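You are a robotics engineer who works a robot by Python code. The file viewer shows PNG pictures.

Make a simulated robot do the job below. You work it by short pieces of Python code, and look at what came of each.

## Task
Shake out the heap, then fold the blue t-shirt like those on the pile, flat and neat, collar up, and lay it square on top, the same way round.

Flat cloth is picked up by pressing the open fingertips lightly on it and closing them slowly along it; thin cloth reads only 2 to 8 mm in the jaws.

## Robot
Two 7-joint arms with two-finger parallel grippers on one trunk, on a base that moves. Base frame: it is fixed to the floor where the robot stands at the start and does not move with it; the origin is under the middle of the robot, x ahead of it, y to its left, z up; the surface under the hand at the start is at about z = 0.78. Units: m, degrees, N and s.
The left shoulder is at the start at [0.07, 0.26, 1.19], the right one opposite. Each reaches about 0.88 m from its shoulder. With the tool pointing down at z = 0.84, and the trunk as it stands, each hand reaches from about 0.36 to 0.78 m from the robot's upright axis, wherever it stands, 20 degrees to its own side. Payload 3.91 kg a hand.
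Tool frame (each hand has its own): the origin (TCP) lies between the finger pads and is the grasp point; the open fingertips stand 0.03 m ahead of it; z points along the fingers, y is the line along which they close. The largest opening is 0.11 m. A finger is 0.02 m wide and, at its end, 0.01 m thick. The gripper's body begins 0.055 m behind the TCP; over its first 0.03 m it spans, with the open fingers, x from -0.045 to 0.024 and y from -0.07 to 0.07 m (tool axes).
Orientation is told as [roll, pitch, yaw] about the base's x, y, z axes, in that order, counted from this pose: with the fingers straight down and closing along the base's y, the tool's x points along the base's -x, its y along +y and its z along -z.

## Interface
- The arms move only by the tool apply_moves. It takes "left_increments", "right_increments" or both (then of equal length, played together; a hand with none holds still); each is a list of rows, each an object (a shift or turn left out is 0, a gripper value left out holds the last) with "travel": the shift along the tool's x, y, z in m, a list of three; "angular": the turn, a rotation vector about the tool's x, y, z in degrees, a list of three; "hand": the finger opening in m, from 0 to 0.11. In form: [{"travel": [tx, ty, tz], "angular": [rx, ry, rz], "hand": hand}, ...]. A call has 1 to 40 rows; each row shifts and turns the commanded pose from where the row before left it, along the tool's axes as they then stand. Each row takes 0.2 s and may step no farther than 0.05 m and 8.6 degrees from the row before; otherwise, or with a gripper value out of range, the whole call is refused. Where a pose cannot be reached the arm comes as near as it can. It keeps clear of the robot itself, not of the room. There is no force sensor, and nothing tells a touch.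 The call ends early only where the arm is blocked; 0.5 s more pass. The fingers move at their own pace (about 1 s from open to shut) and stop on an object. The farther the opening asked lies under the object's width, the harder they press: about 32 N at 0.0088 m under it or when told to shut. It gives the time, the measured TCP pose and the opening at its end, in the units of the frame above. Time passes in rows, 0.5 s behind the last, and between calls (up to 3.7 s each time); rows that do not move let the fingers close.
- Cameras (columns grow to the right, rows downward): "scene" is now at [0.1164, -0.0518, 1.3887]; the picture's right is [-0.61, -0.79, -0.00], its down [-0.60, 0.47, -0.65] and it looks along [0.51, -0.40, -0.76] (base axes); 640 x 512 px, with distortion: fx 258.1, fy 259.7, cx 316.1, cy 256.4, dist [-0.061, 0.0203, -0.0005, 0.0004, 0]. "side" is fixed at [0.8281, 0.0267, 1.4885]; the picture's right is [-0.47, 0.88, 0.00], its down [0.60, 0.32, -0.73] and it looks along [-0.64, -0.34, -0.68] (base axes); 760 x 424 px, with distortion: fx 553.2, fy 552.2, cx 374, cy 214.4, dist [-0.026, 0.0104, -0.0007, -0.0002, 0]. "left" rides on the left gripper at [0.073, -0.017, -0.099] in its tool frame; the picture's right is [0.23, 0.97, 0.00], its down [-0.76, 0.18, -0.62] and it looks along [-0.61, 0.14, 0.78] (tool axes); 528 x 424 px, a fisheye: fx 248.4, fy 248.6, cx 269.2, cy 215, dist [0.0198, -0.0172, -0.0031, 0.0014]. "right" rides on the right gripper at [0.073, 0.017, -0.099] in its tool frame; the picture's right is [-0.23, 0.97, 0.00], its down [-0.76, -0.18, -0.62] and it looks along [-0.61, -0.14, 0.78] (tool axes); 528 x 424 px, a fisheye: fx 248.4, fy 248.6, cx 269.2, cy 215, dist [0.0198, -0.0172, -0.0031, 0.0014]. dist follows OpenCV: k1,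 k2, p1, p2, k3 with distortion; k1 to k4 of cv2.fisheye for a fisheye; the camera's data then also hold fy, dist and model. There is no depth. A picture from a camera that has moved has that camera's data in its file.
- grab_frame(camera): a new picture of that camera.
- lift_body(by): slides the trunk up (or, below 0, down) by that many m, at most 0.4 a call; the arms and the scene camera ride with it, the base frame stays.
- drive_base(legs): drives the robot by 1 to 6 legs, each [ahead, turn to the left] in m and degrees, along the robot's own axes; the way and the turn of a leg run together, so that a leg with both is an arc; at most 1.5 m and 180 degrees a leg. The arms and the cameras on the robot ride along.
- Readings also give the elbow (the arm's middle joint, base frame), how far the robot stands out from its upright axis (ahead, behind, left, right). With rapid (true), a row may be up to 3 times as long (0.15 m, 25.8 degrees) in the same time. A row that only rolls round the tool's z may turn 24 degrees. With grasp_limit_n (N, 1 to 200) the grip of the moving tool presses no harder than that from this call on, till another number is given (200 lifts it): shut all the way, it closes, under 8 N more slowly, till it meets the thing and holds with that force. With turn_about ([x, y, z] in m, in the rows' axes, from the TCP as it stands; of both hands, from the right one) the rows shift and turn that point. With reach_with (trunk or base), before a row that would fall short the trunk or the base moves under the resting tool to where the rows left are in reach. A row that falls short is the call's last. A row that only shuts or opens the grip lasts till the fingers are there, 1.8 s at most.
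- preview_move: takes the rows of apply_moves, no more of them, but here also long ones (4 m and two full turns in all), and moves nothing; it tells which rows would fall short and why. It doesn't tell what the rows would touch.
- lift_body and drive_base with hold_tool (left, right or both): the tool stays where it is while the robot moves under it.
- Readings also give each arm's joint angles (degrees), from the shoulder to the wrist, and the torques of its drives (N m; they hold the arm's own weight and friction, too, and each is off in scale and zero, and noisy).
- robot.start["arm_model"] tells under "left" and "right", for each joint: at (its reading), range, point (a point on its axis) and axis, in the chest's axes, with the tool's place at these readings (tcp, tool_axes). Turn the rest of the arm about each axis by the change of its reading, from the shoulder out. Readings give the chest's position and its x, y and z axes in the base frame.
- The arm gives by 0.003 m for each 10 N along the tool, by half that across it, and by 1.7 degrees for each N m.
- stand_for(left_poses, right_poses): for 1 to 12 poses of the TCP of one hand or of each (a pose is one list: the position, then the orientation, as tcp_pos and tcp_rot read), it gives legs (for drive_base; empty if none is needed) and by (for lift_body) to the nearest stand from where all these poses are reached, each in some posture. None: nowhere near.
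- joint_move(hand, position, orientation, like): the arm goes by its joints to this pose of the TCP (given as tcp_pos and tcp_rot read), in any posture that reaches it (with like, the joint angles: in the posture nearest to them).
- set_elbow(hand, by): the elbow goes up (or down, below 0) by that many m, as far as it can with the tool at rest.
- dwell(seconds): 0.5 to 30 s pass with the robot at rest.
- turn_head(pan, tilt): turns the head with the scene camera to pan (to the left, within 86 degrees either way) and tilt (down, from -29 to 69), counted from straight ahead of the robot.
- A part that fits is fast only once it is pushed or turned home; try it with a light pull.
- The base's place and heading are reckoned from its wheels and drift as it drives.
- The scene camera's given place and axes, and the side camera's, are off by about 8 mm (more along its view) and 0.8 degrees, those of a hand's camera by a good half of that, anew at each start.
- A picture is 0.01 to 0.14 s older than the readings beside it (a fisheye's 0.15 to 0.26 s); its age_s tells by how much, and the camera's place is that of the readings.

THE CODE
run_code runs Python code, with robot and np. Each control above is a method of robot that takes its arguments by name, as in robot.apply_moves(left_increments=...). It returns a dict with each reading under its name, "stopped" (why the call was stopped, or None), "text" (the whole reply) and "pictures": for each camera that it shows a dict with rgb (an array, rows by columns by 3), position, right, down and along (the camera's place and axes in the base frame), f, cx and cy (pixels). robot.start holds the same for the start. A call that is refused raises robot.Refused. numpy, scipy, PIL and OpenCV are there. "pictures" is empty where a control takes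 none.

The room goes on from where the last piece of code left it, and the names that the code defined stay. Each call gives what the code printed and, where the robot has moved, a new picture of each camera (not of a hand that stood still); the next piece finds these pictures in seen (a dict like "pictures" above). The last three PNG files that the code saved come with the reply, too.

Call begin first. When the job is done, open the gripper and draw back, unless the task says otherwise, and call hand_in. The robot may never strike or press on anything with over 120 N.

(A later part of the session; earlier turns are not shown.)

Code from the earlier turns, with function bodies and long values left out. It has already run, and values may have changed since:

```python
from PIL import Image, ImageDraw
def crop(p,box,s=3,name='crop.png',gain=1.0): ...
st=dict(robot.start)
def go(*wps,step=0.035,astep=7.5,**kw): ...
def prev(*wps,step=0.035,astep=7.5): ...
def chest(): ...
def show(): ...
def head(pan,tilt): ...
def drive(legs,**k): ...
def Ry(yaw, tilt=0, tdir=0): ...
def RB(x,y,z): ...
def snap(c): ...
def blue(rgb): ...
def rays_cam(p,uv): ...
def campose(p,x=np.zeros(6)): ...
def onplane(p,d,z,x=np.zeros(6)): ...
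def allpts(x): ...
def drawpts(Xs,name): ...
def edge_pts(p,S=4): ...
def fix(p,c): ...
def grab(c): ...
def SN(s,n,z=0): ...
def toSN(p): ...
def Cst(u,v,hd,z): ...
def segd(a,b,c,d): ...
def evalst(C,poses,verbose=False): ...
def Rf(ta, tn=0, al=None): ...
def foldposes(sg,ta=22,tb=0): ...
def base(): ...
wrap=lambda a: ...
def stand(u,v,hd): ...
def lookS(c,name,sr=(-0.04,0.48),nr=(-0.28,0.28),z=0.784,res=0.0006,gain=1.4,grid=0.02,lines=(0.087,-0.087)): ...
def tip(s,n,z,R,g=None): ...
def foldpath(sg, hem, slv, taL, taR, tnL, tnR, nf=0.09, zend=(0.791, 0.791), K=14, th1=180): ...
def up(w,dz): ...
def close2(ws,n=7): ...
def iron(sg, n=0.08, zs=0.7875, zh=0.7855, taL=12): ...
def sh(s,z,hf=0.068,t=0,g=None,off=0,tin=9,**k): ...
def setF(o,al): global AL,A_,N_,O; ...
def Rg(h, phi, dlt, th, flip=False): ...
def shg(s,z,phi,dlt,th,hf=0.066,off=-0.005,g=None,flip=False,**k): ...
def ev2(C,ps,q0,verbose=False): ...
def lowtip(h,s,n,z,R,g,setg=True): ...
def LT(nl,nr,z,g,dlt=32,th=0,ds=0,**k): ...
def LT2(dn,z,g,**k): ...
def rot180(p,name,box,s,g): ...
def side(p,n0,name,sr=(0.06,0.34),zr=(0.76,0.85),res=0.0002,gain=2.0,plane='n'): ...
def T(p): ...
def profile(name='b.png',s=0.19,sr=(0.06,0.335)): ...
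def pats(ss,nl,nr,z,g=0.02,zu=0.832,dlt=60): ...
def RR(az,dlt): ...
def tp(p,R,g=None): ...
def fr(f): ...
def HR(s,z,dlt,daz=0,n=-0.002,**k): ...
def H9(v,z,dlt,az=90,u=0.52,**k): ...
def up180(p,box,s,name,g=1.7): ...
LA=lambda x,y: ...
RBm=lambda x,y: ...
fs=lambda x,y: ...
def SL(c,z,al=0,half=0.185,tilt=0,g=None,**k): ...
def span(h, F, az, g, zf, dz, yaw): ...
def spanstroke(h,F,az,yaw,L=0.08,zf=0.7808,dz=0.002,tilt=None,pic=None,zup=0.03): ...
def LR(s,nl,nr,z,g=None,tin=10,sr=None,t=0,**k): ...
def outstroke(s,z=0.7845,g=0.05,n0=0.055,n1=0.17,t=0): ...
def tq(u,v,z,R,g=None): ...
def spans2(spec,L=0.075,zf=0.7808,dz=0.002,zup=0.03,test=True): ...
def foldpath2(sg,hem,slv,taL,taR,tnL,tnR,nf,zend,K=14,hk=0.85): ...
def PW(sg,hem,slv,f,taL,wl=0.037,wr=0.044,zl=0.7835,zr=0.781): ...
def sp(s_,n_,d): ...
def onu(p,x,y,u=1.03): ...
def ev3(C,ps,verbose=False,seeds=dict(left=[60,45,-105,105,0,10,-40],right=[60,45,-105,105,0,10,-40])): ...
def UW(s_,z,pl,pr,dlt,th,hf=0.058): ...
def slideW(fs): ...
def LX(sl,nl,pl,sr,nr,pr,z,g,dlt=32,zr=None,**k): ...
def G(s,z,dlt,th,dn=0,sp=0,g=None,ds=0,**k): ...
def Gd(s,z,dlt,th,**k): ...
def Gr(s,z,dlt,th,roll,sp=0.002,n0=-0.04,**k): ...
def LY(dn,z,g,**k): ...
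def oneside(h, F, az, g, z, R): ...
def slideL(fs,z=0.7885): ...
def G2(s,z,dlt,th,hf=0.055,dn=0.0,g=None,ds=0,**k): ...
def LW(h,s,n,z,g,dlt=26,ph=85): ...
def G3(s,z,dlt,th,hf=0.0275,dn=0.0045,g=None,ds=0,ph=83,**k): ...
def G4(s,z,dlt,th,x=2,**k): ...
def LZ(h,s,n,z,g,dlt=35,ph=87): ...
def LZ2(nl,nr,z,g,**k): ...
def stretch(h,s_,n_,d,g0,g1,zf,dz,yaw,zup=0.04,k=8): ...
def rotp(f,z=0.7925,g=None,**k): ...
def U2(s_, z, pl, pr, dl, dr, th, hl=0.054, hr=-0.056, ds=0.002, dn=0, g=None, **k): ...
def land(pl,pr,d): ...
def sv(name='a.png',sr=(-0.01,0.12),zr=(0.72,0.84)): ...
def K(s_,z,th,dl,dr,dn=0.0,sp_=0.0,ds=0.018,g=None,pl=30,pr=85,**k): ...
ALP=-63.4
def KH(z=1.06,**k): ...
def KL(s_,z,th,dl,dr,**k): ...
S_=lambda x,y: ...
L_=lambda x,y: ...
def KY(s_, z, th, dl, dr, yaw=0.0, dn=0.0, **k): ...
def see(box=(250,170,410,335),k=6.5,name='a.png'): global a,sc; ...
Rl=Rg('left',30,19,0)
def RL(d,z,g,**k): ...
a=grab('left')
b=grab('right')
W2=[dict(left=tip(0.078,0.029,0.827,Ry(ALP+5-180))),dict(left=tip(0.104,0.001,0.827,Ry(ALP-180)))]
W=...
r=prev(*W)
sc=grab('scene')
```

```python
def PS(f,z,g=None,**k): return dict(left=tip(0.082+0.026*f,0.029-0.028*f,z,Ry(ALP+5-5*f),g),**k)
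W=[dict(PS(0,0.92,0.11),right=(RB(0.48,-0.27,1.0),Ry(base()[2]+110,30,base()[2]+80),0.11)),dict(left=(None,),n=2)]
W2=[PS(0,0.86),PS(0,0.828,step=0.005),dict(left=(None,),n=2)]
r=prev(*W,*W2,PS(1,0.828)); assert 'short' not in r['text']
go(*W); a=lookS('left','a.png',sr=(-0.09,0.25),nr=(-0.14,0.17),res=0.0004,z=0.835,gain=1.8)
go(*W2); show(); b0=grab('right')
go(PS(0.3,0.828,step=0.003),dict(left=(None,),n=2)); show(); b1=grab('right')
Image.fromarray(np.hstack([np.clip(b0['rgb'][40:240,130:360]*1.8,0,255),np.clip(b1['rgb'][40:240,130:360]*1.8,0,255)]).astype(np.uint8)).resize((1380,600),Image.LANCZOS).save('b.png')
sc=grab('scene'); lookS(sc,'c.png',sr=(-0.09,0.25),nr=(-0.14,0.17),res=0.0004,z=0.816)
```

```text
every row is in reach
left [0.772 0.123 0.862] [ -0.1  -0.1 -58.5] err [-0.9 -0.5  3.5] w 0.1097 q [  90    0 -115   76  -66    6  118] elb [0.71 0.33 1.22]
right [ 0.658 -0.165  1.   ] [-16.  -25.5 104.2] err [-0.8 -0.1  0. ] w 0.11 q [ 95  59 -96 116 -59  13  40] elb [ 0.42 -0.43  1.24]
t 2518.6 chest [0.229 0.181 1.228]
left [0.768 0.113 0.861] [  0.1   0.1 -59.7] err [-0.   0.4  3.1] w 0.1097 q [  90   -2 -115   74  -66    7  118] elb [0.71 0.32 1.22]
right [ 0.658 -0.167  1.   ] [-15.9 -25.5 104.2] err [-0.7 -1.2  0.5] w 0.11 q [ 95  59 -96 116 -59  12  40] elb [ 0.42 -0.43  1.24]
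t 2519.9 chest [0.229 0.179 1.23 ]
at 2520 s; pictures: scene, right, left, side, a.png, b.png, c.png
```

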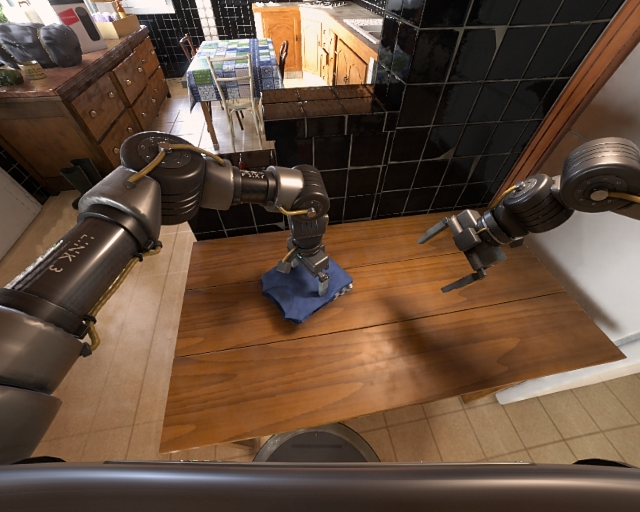

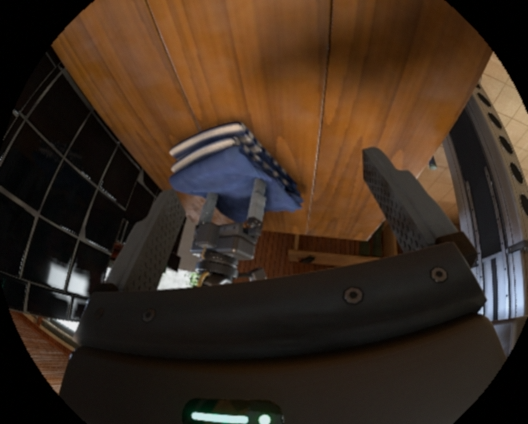

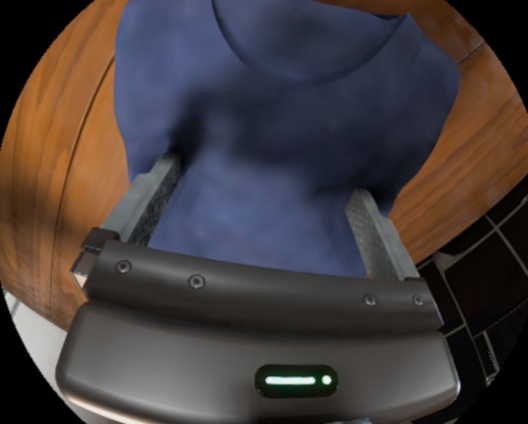

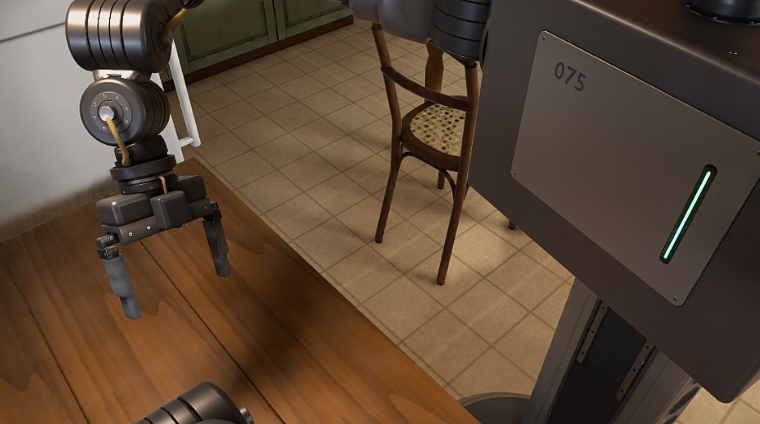

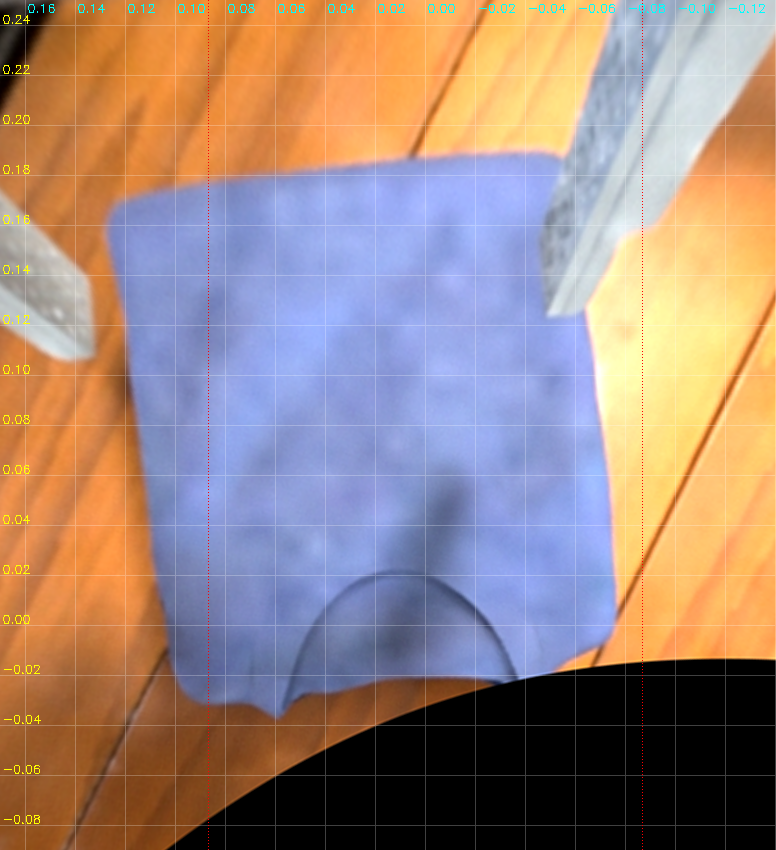

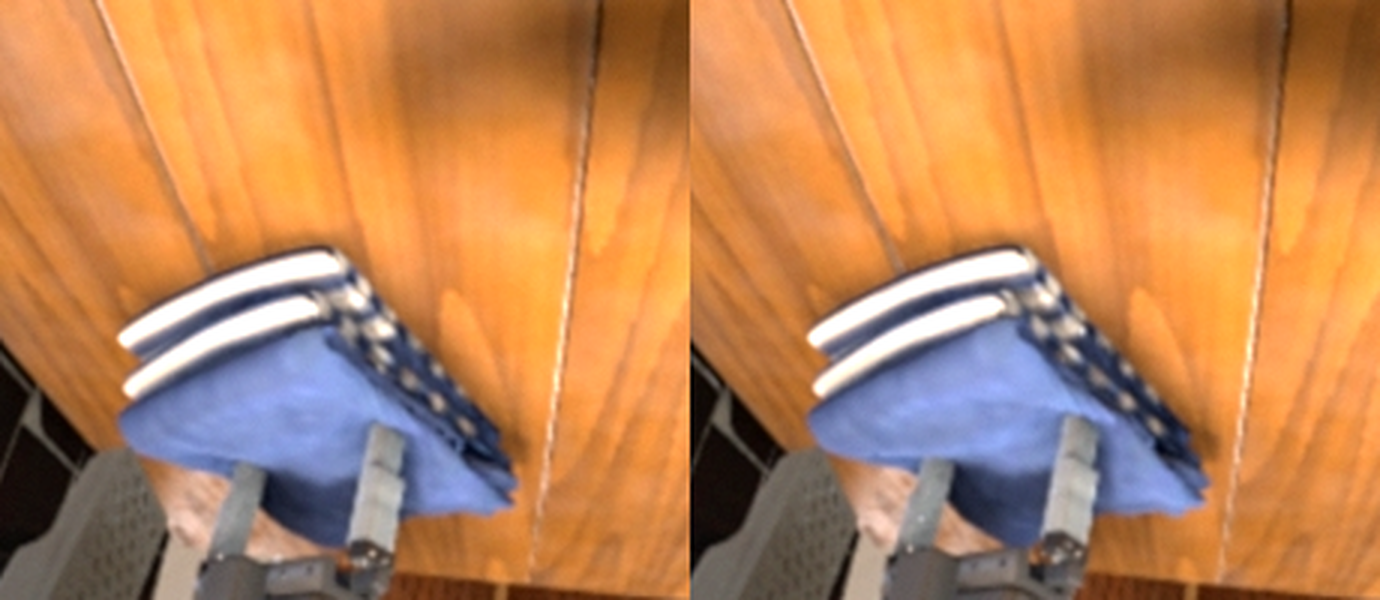

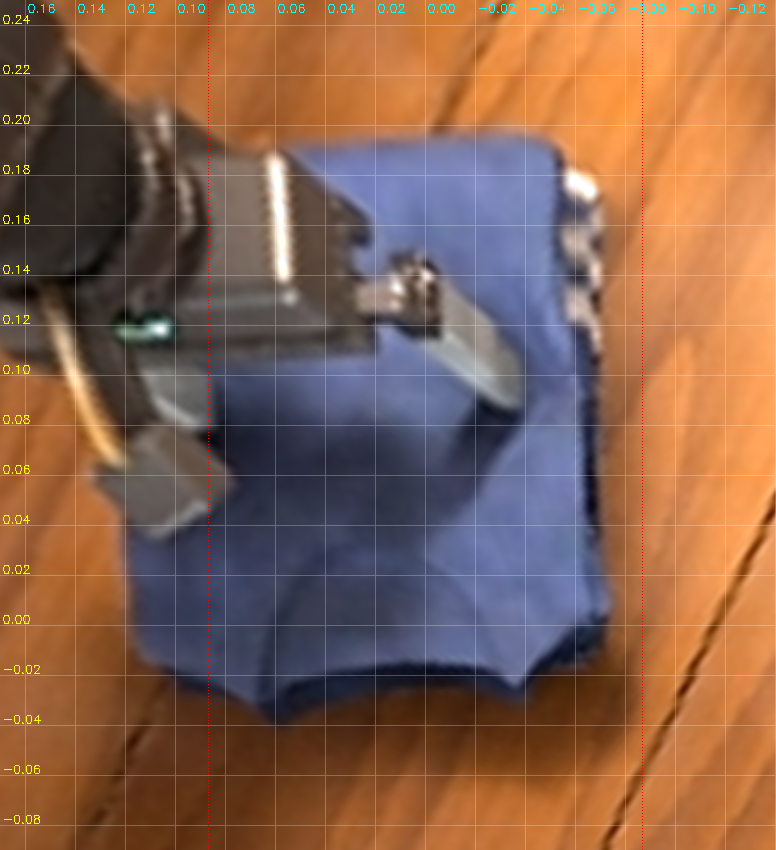

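```python
go(PS(-0.03,0.829,step=0.003),dict(left=(None,),n=2),PS(-0.03,0.86,step=0.006),PS(-0.03,0.92,step=0.015),dict(left=(None,),n=2)); show()
a=lookS('left','a.png',sr=(-0.09,0.25),nr=(-0.14,0.17),res=0.0004,z=0.835,gain=1.8)
W=[dict(left=(RB(0.55,0.24,0.99),Ry(base()[2]-110,30,base()[2]-80),0.0)),dict(left=(None,),n=2)]
r=prev(*W); assert 'short' not in r['text']
go(*W)
sc=grab('scene'); lookS(sc,'c.png',sr=(-0.09,0.25),nr=(-0.14,0.17),res=0.0004,z=0.816)
a=grab('left'); crop(a,(150,40,380,230),4.8,'b.png',2.4)
```

```text
left [0.772 0.127 0.95 ] [  0.   -0.3 -58.1] err [-0.9  1.9  0.1] w 0.1098 q [  98    2 -110   82  -72   11  122] elb [0.71 0.35 1.28]
right [ 0.658 -0.167  0.999] [-16.  -25.5 104.2] err [-0.7 -1.7 -0.7] w 0.11 q [ 94  59 -96 116 -59  12  40] elb [ 0.42 -0.43  1.25]
t 2524.2 chest [0.23  0.18  1.236]
every row is in reach
at 2527 s; pictures: scene, left, side, a.png, c.png, b.png
```

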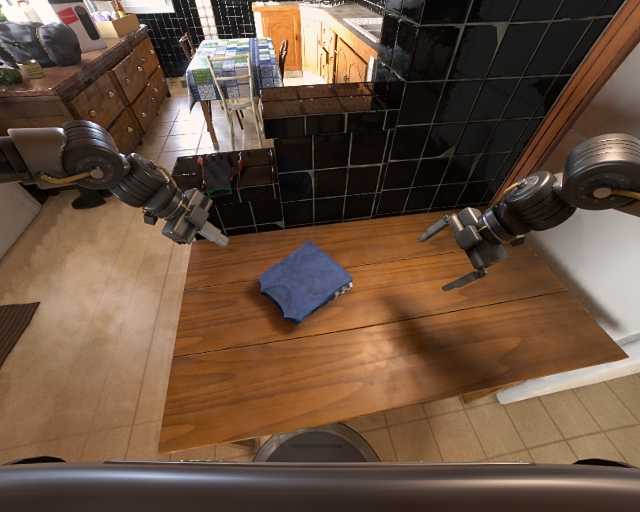

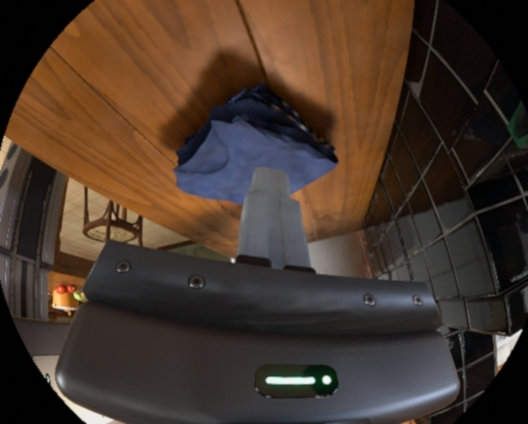

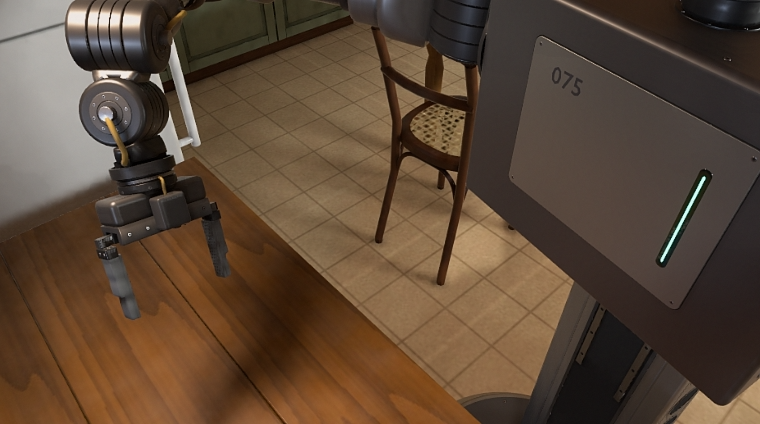

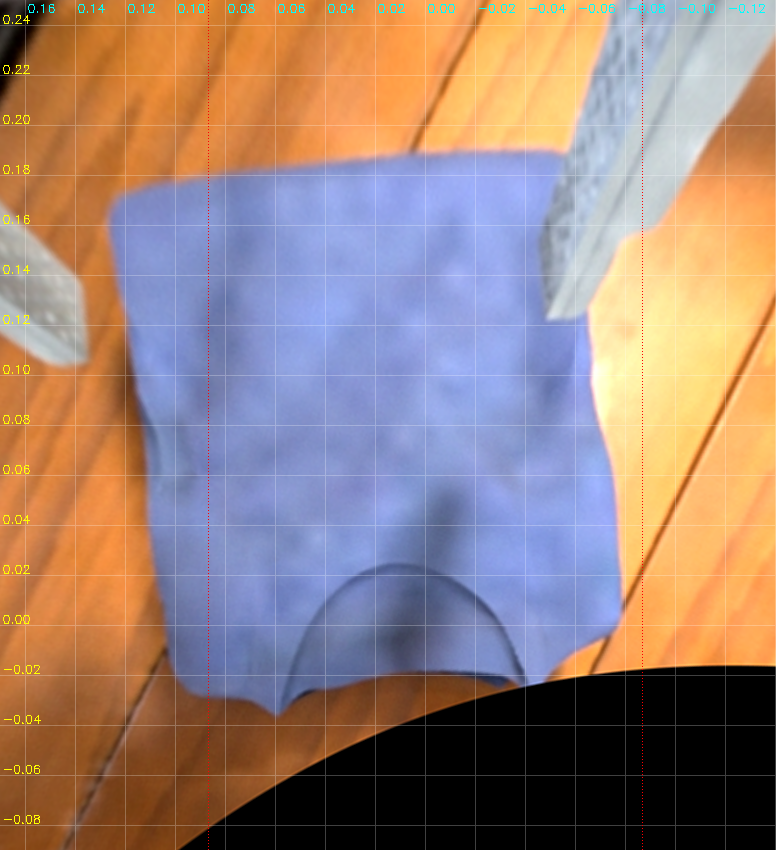

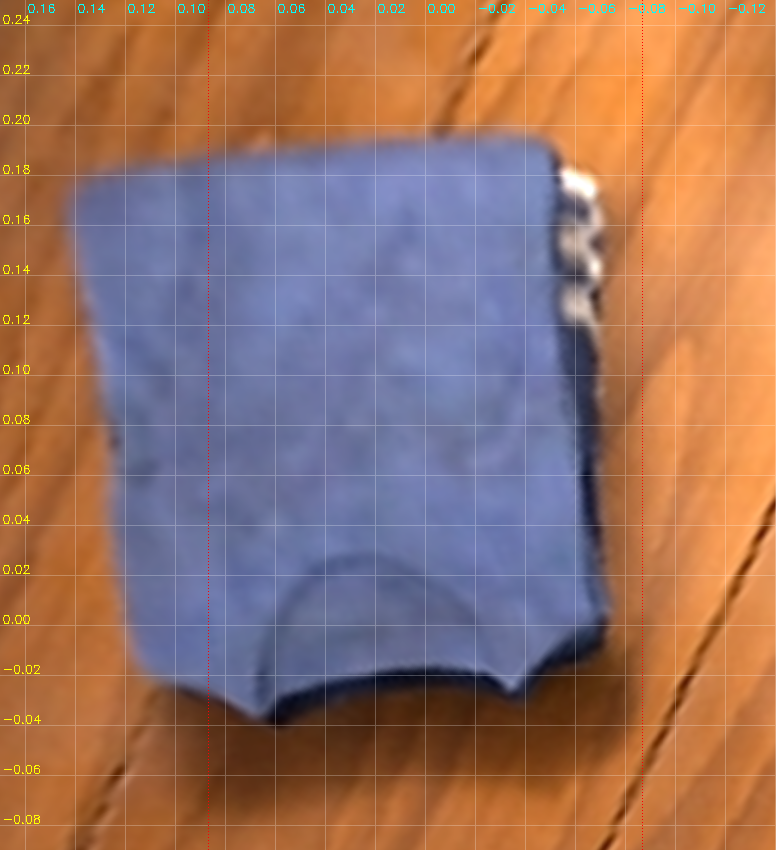

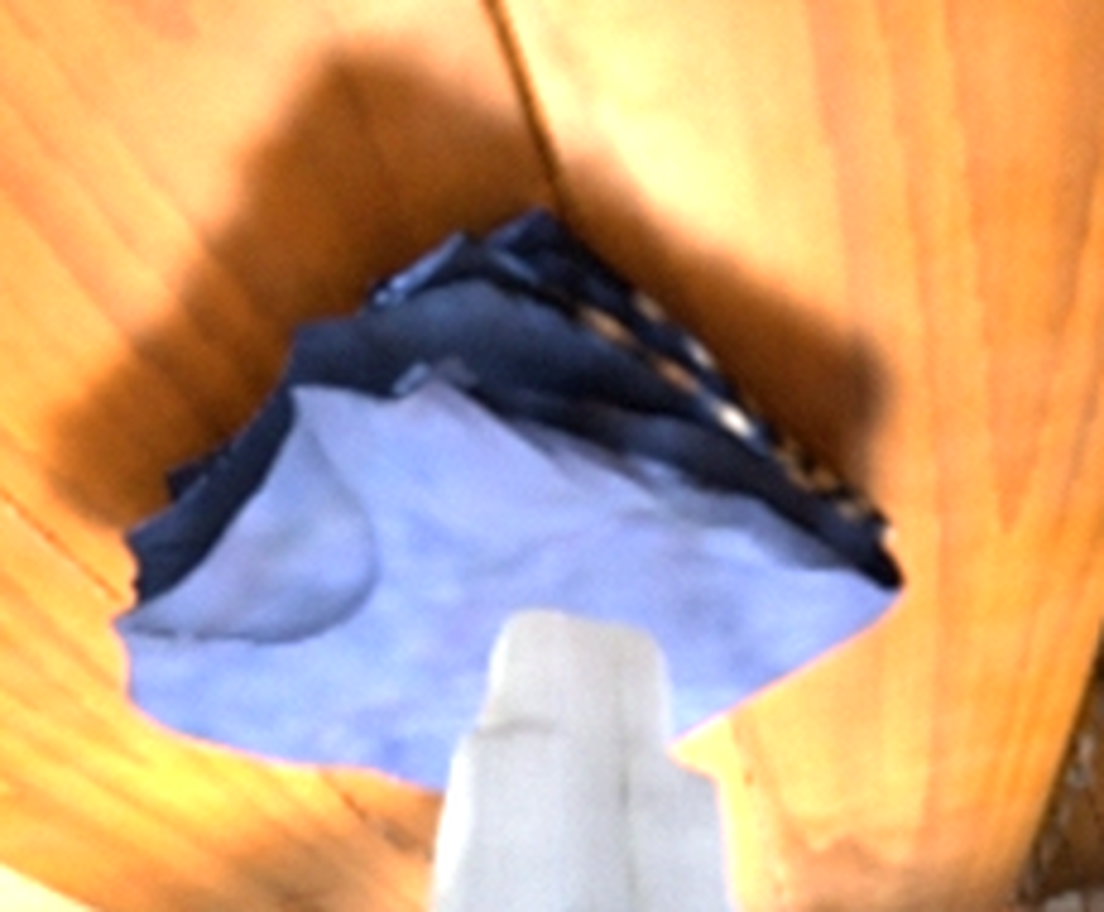

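```python
Rp=Ry(ALP-47,40,ALP-47)
def PU(t,z=0.795,p=-0.025,g=None,**k): return dict(left=tip(0.08-0.68*t+0.73*p,0.029+0.73*t+0.68*p,z,Rp,g),**k)
W=[PU(0.15,0.90,g=0.09),dict(left=(None,),n=2),PU(0.14,0.82,step=0.015),PU(0.135,0.795,step=0.006),dict(left=(None,),n=1)]
r=prev(*W,PU(0.06)); assert 'short' not in r['text']
go(*W); show()
a=grab('left'); crop(a,(110,20,430,280),3.4,'a.png',2.4)
go(PU(0.095,step=0.003),dict(left=(None,),n=2)); show()
a=grab('left'); crop(a,(110,20,430,280),3.4,'b.png',2.4)
sc=grab('scene'); lookS(sc,'c.png',sr=(-0.09,0.25),nr=(-0.14,0.17),res=0.0004,z=0.816)
```

```text
every row is in reach
left [0.8   0.278 0.818] [   0.   -39.7 -110.3] err [-1.7 -0.4  0. ] w 0.0894 q [  80   35 -115   78  -34   30   40] elb [0.69 0.56 1.16]
right [ 0.658 -0.167  0.999] [-16.1 -25.5 104.2] err [-0.8 -1.3 -0.6] w 0.11 q [ 95  59 -96 116 -60  13  40] elb [ 0.42 -0.43  1.25]
t 2530.4 chest [0.229 0.179 1.226]
left [0.788 0.241 0.819] [   0.5  -39.8 -110.4] err [-0.   0.3  1.2] w 0.0894 q [  80   33 -114   81  -33   26   44] elb [0.69 0.55 1.15]
right [ 0.658 -0.166  0.999] [-16.  -25.5 104.2] err [-0.6 -0.4 -0.6] w 0.11 q [ 95  59 -96 116 -59  12  40] elb [ 0.42 -0.43  1.24]
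t 2533.7 chest [0.229 0.18  1.228]
at 2534 s; pictures: scene, left, side, a.png, b.png, c.png
```

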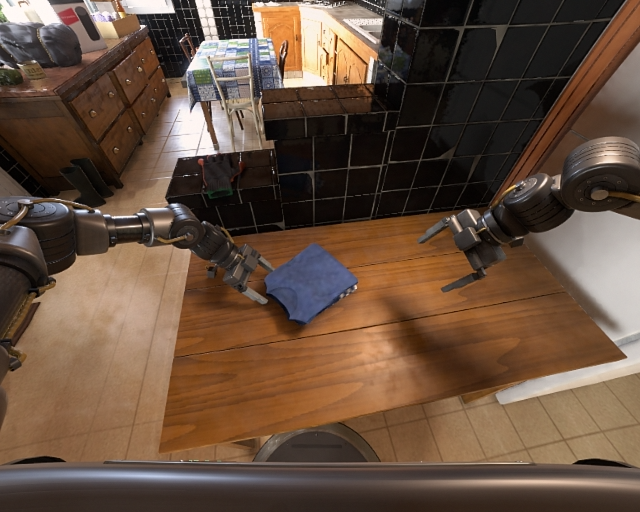

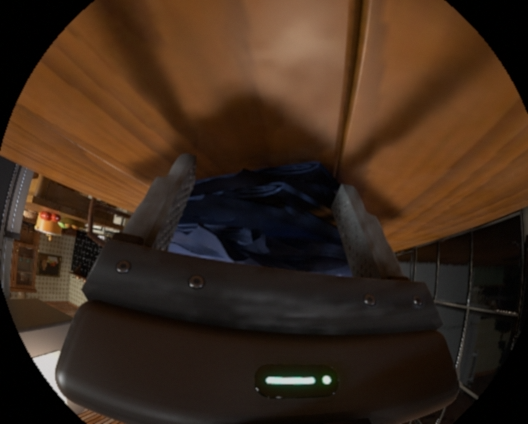

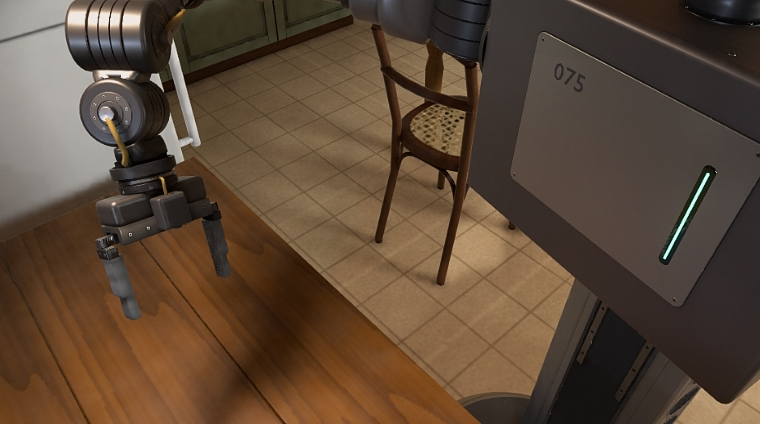

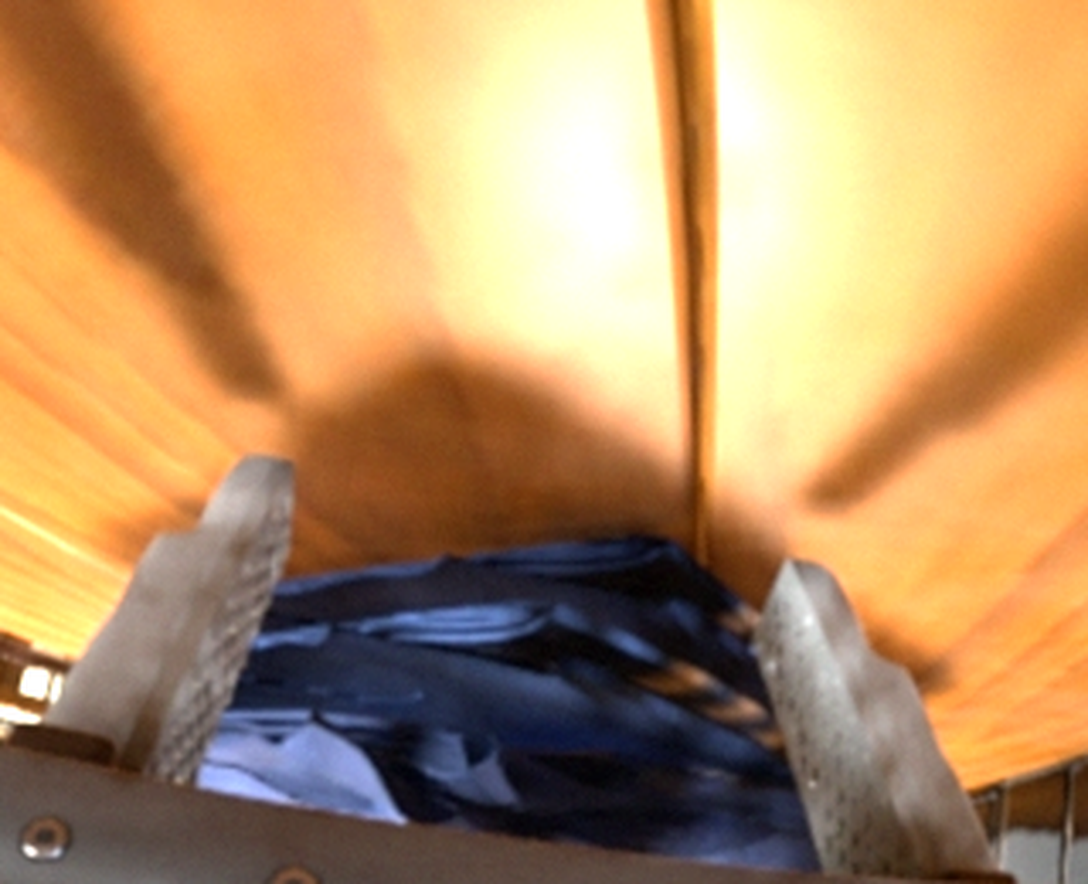

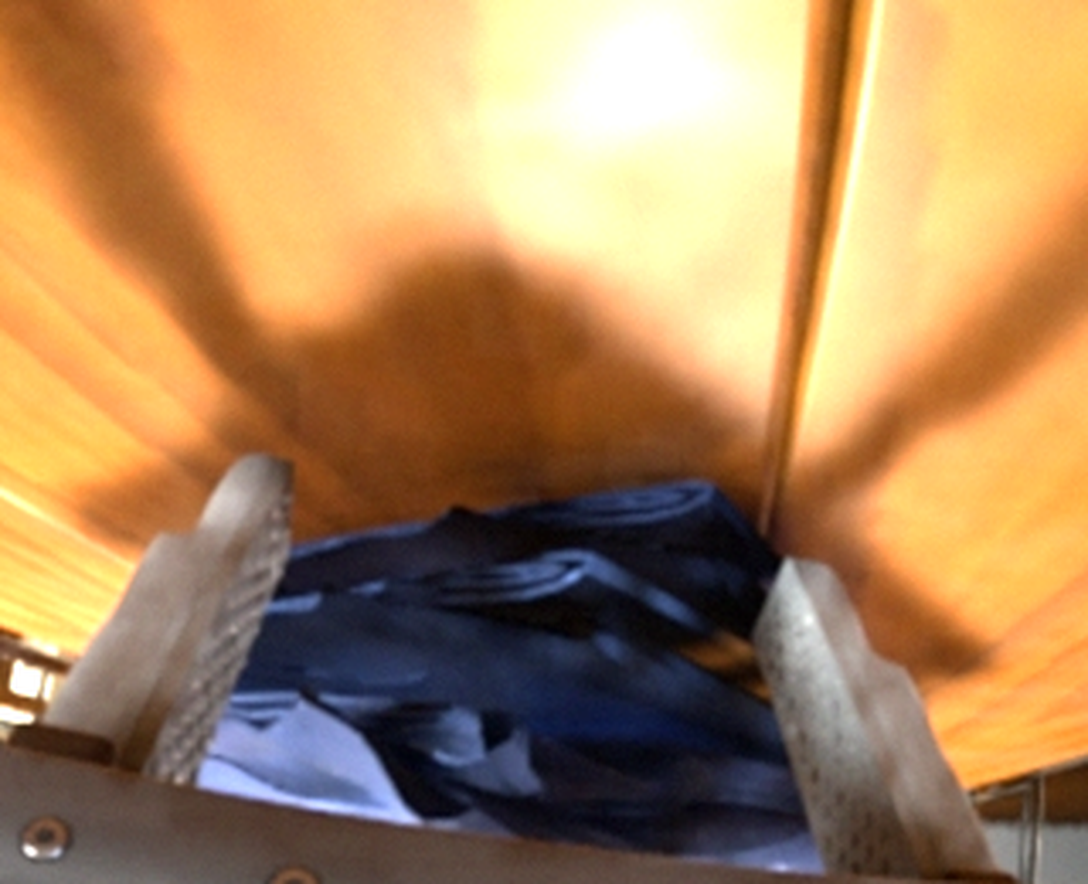

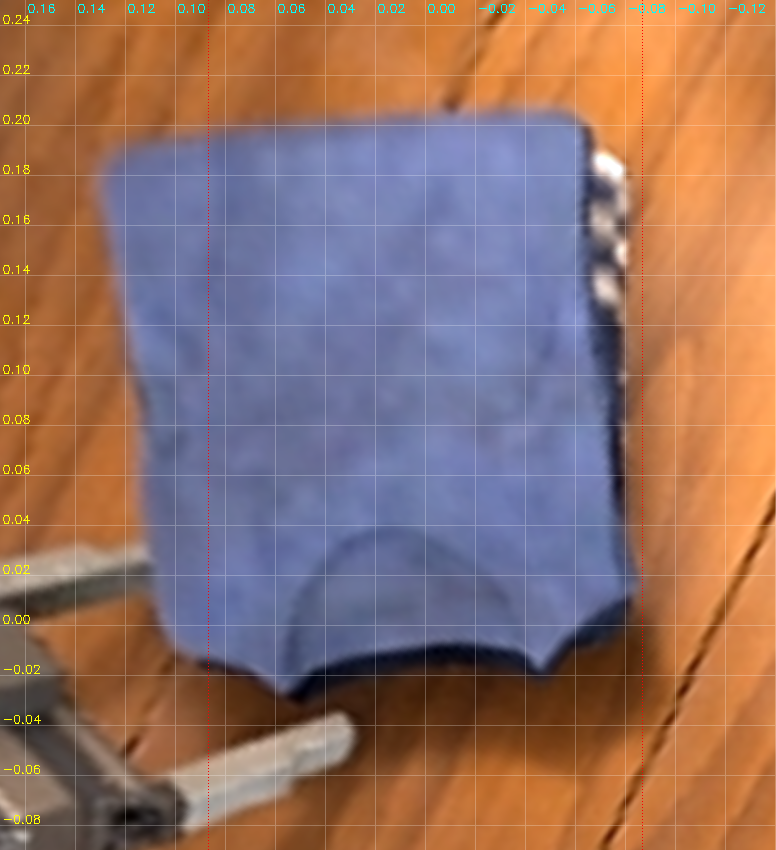

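```python
go(PU(0.071,step=0.003),dict(left=(None,),n=2)); show()
go(PU(0.105,0.796,step=0.005),PU(0.13,0.83,step=0.012),PU(0.15,0.92),dict(left=(None,),n=2))
sc=grab('scene'); lookS(sc,'c.png',sr=(-0.05,0.27),nr=(-0.14,0.14),res=0.0004,z=0.816)
a=grab('left'); crop(a,(110,20,430,280),3.4,'a.png',2.4)
```

```text
left [0.78 0.22 0.82] [   0.9  -40.1 -110.7] err [0.1 1.4 2.4] w 0.0894 q [  79   31 -113   82  -32   24   45] elb [0.7  0.54 1.15]
right [ 0.658 -0.166  1.   ] [-16.  -25.5 104.2] err [-0.7 -0.3 -0.5] w 0.11 q [ 95  59 -96 116 -59  12  40] elb [ 0.42 -0.43  1.24]
t 2535.8 chest [0.229 0.18  1.228]
at 2539 s; pictures: scene, left, side, c.png, a.png
```

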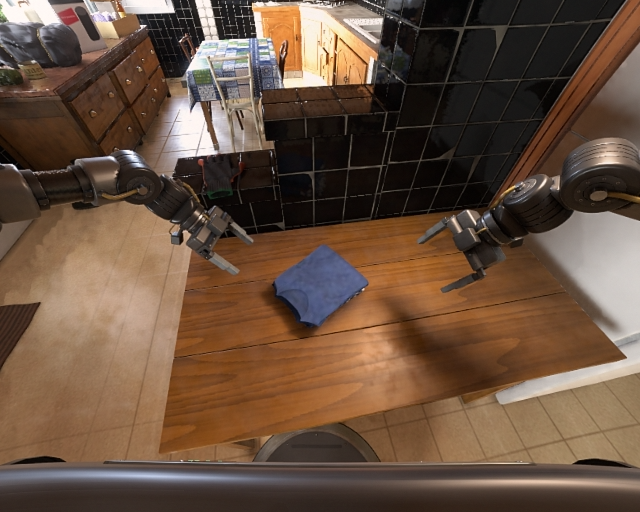

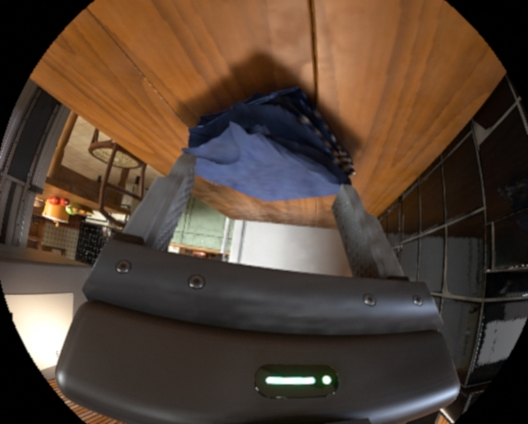

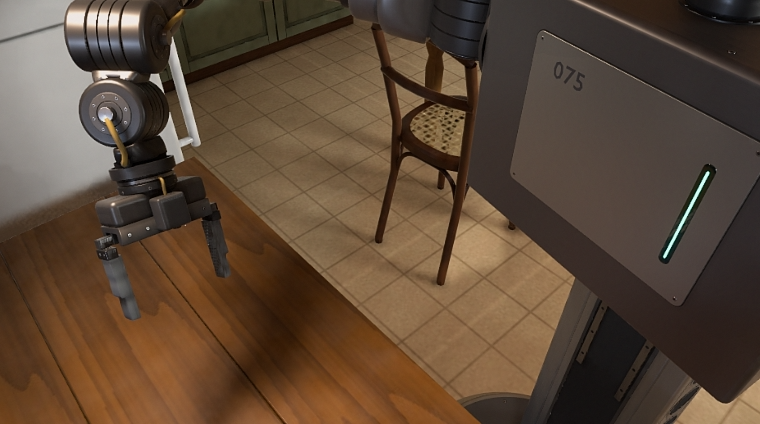

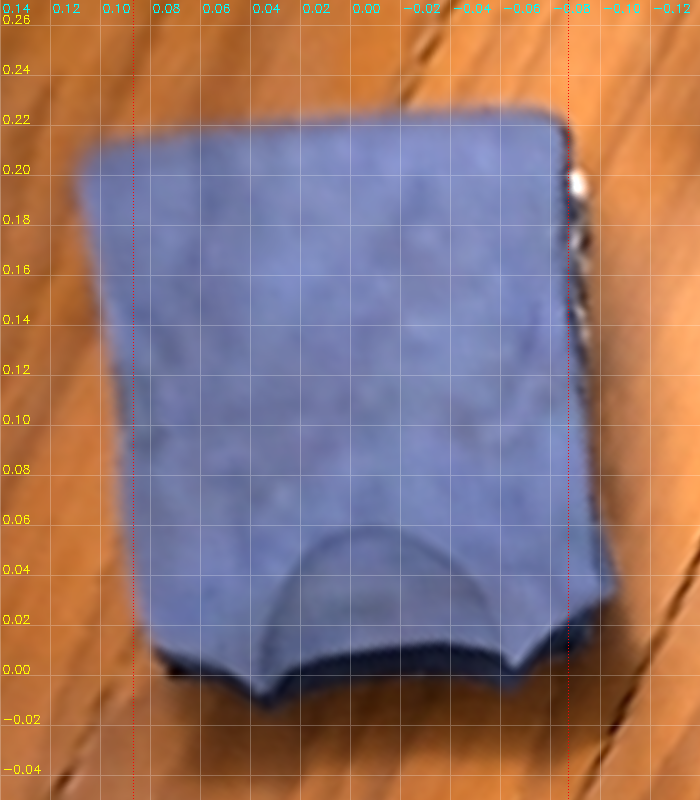

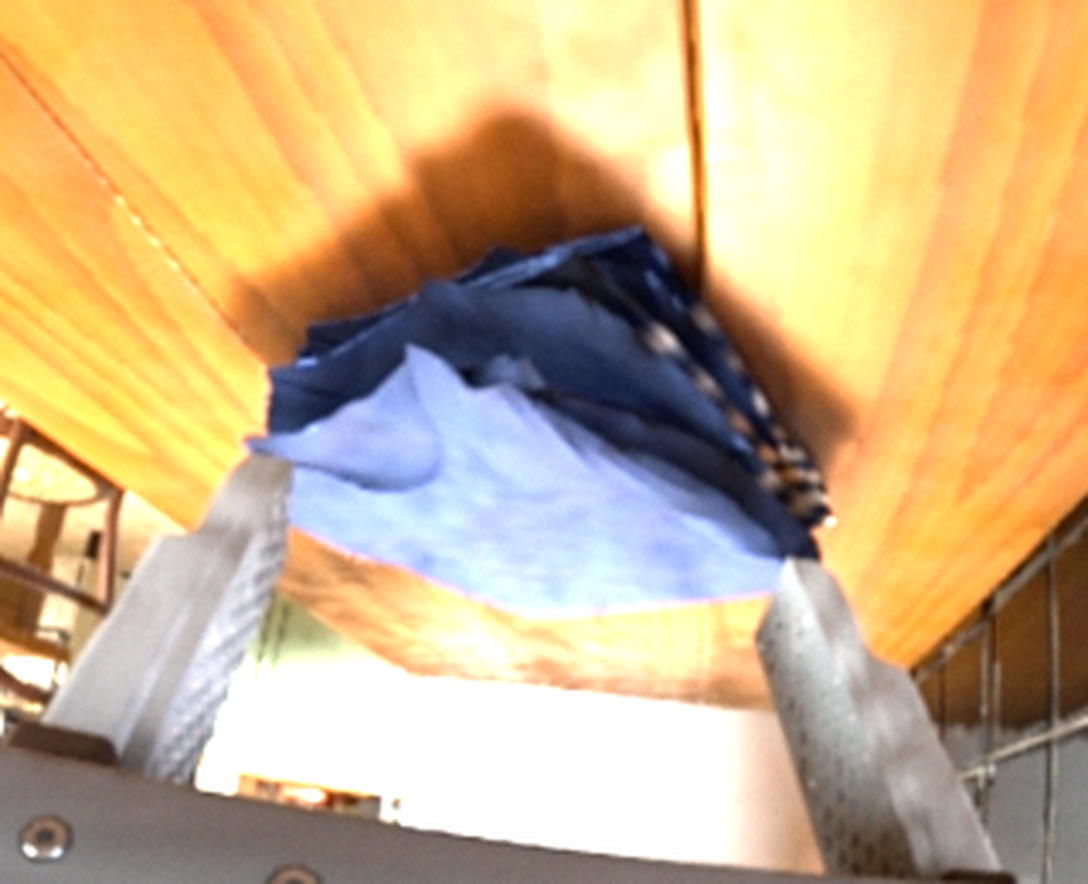

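```python
def view(h,s_,n_,z,az,tilt,g=0.11):
    w={h:tip(s_,n_,z,Ry(ALP+az,tilt,ALP+az),g)}; r=prev(w)
    if 'short' in r['text']: return None
    go(w,{h:(None,),'n':2}); return grab(h)
go(dict(right=tip(0.20,-0.2,0.95,Ry(ALP+140,35,ALP+140),0.11)))
b1=view('right',0.10,-0.13,0.86,95,25); show()
Image.fromarray(np.clip(b1['rgb']*1.9,0,255).astype(np.uint8)).crop((70,0,470,260)).resize((1400,910),Image.LANCZOS).save('a.png')
go(dict(right=tip(0.22,-0.12,0.92,Ry(ALP+140,25,ALP+140))))
b2=view('right',0.25,0.0,0.86,175,25); show()
Image.fromarray(np.clip(b2['rgb']*1.9,0,255).astype(np.uint8)).crop((70,0,470,260)).resize((1400,910),Image.LANCZOS).save('b.png')
print(toSN(b1['position']),b1['position'][2],toSN(b2['position']),b2['position'][2])
```

```text
every row is in reach
left [0.808 0.29  0.943] [   0.1  -39.9 -110.5] err [ 0.7 -2.7  0.3] w 0.0894 q [  95   41 -114   89  -41   34   47] elb [0.68 0.6  1.24]
right [0.627 0.028 0.887] [ -0.2 -25.2  31.9] err [-0.2 -1.3 -0.6] w 0.11 q [  84   21 -105  130  -68  -38  151] elb [ 0.59 -0.26  1.18]
t 2542.7 chest [0.229 0.179 1.224]
every row is in reach
left [0.808 0.291 0.943] [   0.1  -40.  -110.5] err [ 1.2 -1.1 -0.3] w 0.0894 q [  95   41 -114   89  -41   34   47] elb [0.68 0.6  1.24]
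right [ 0.826 -0.051  0.886] [ -0.1 -25.  111.6] err [-0.7 -0.1 -0.8] w 0.11 q [  90    9 -120   50  -59   43   17] elb [ 0.62 -0.18  1.21]
t 2546.3 chest [0.23  0.18  1.223]
[ 0.095 -0.246] 0.9370065436061333 [ 0.362 -0.028] 0.9385640745621386
at 2546 s; pictures: scene, right, side, a.png, b.png
```

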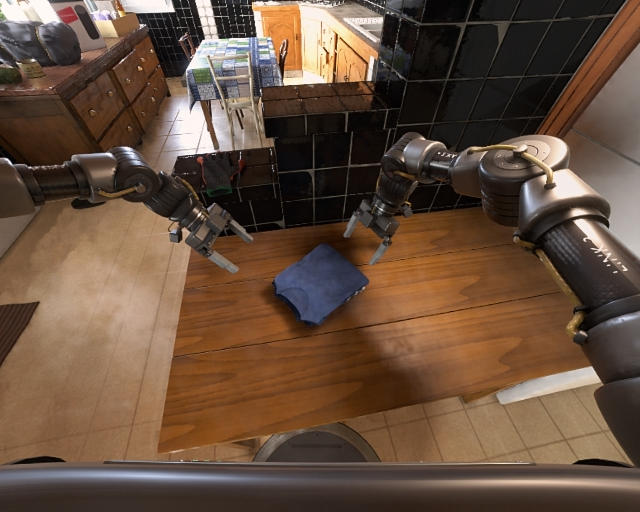

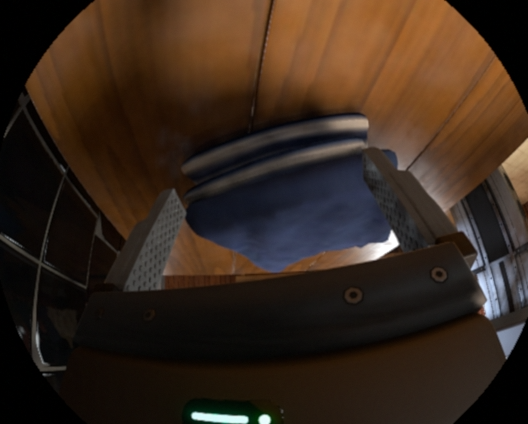

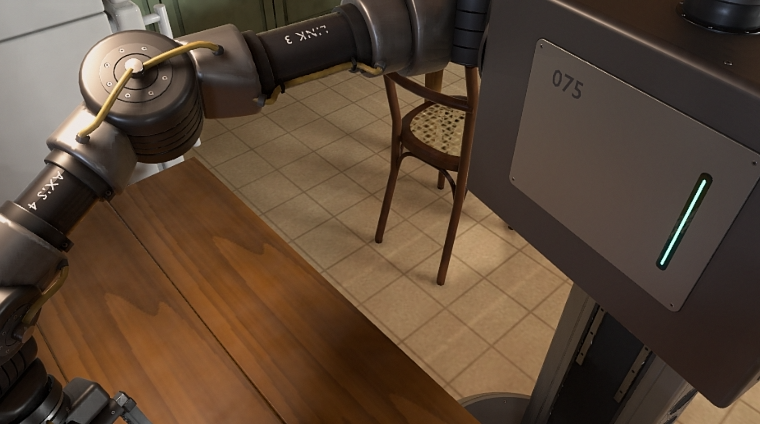

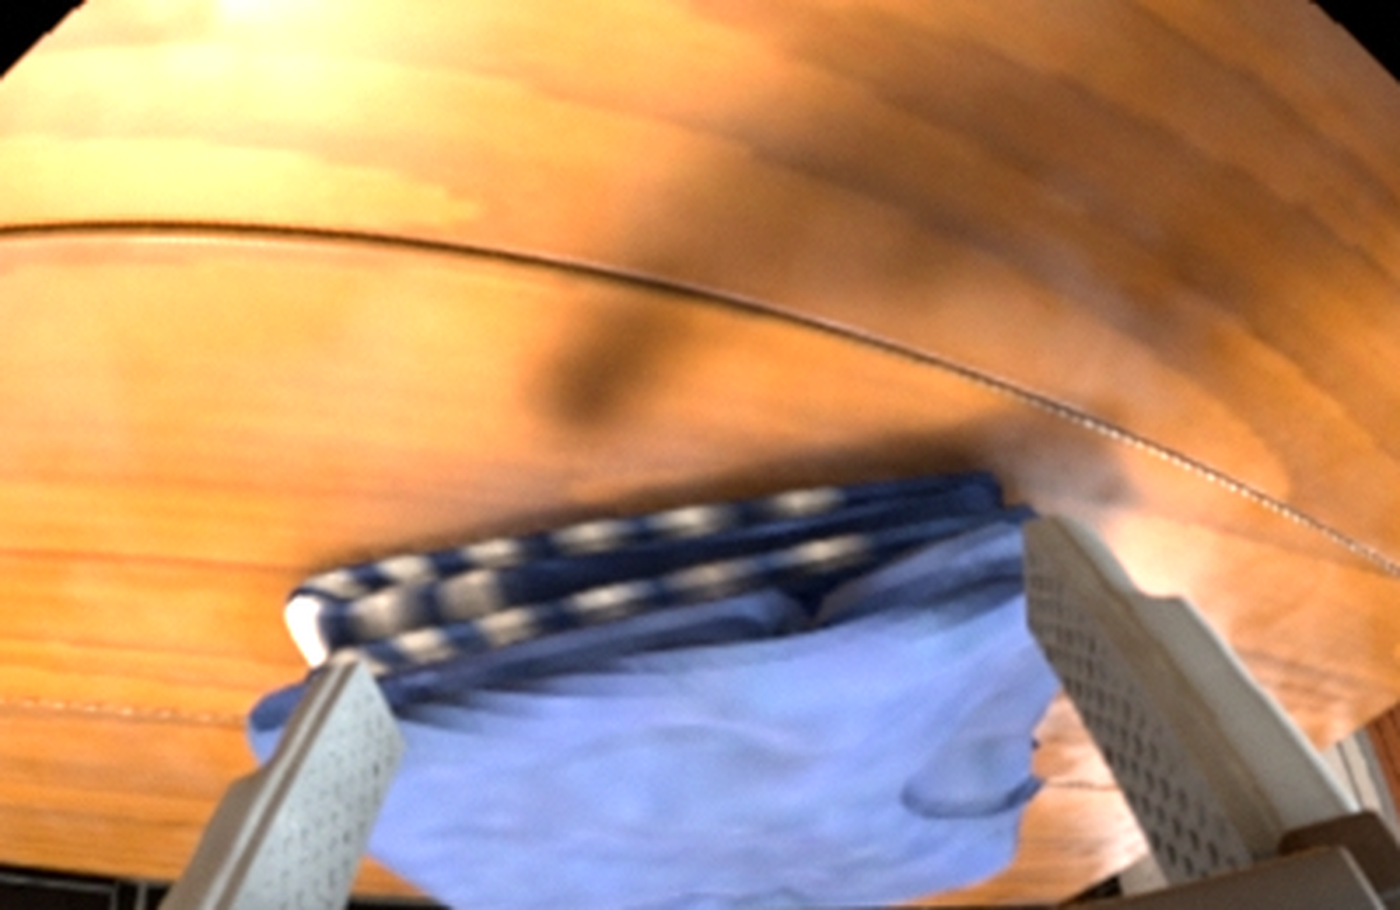

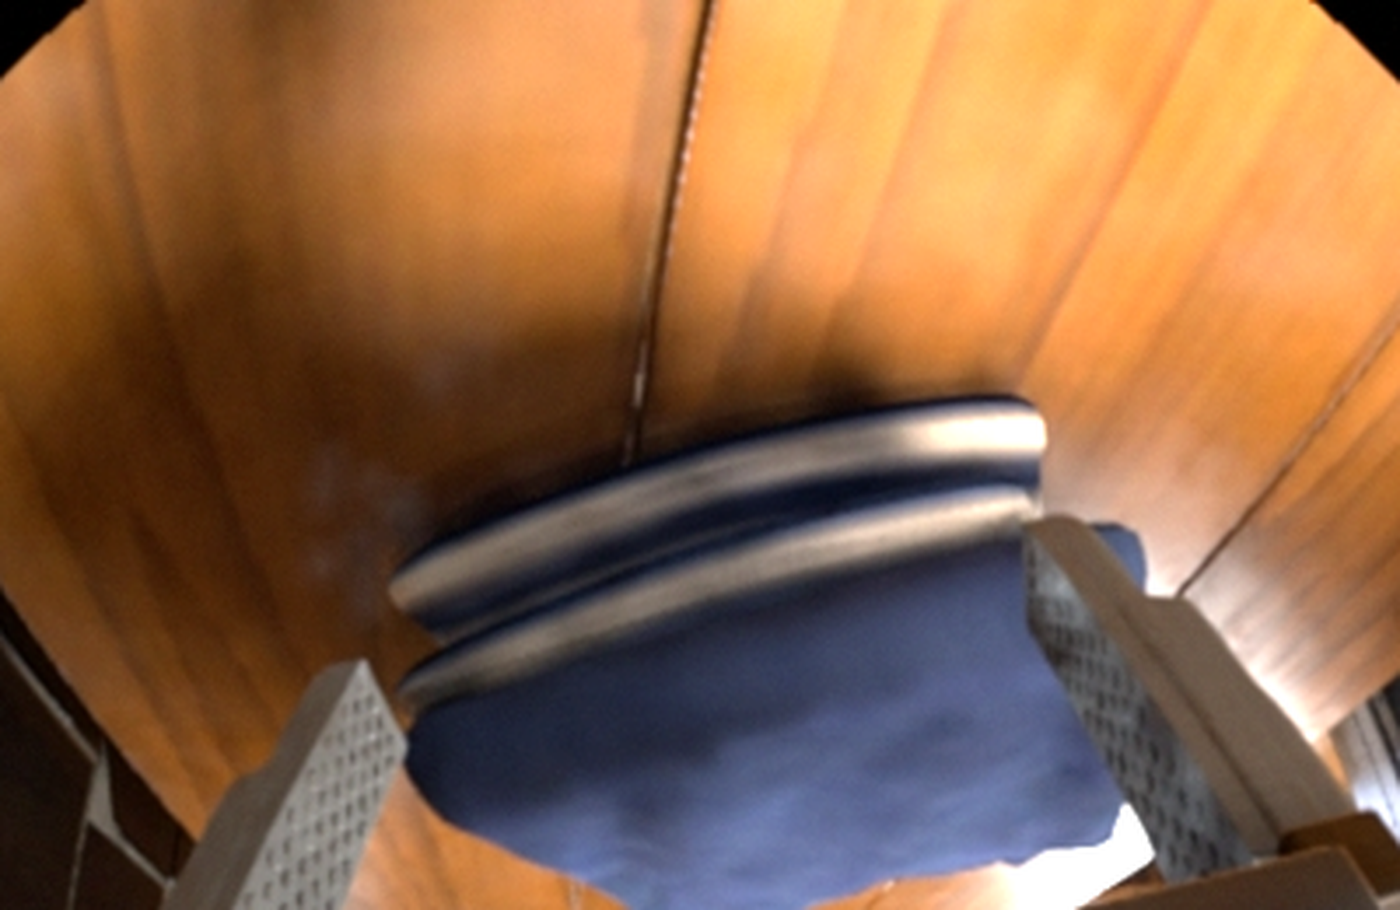

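```python
go(dict(right=tip(0.29,0.0,0.87,Ry(ALP+175,35,ALP+175))))
b2=view('right',0.30,-0.005,0.845,175,58); show()
print(toSN(b2['position']),b2['position'][2])
im2=side(b2,0.208,None,sr=(-0.13,0.13),zr=(0.77,0.87),plane='s',gain=2.2)
go(dict(right=tip(0.27,-0.12,0.91,Ry(ALP+150,35,ALP+150))),dict(right=tip(0.16,-0.17,0.89,Ry(ALP+115,40,ALP+115))))
b1=view('right',0.12,-0.145,0.845,103,55); show()
if b1 is not None:
    print(toSN(b1['position']),b1['position'][2])
    im1=side(b1,-0.09,None,sr=(-0.02,0.24),zr=(0.77,0.87),gain=2.2)
    Image.fromarray(np.vstack([im2[:,:1300],im1[:,:1300]])).save('a.png')
else: Image.fromarray(im2).save('a.png')
```

```text
right hand would fall short: row 3, 4 (row 3: the arm is stretched; short by 0.01 m and 5.0 degrees; the last pose is in reach with the trunk moved by -0.15 m; with reach_with the robot looks for a place from which the rows are in reach)
left [0.808 0.291 0.943] [   0.1  -39.9 -110.6] err [ 1.1 -1.6  0. ] w 0.0894 q [  95   41 -114   89  -41   34   47] elb [0.68 0.6  1.24]
right [ 0.844 -0.092  0.892] [  0.1 -34.9 111.5] err [-2.6 -1.  -2.3] w 0.11 q [  87    4 -138   28  -48   74   15] elb [ 0.62 -0.16  1.18]
t 2547.2 chest [0.23  0.18  1.224]
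Traceback (most recent call last):
  File "code387", line 3, in <module>
    print(toSN(b2['position']),b2['position'][2])
               ~~^^^^^^^^^^^^
TypeError: 'NoneType' object is not subscriptable
at 2547 s; pictures: scene, right, side
```

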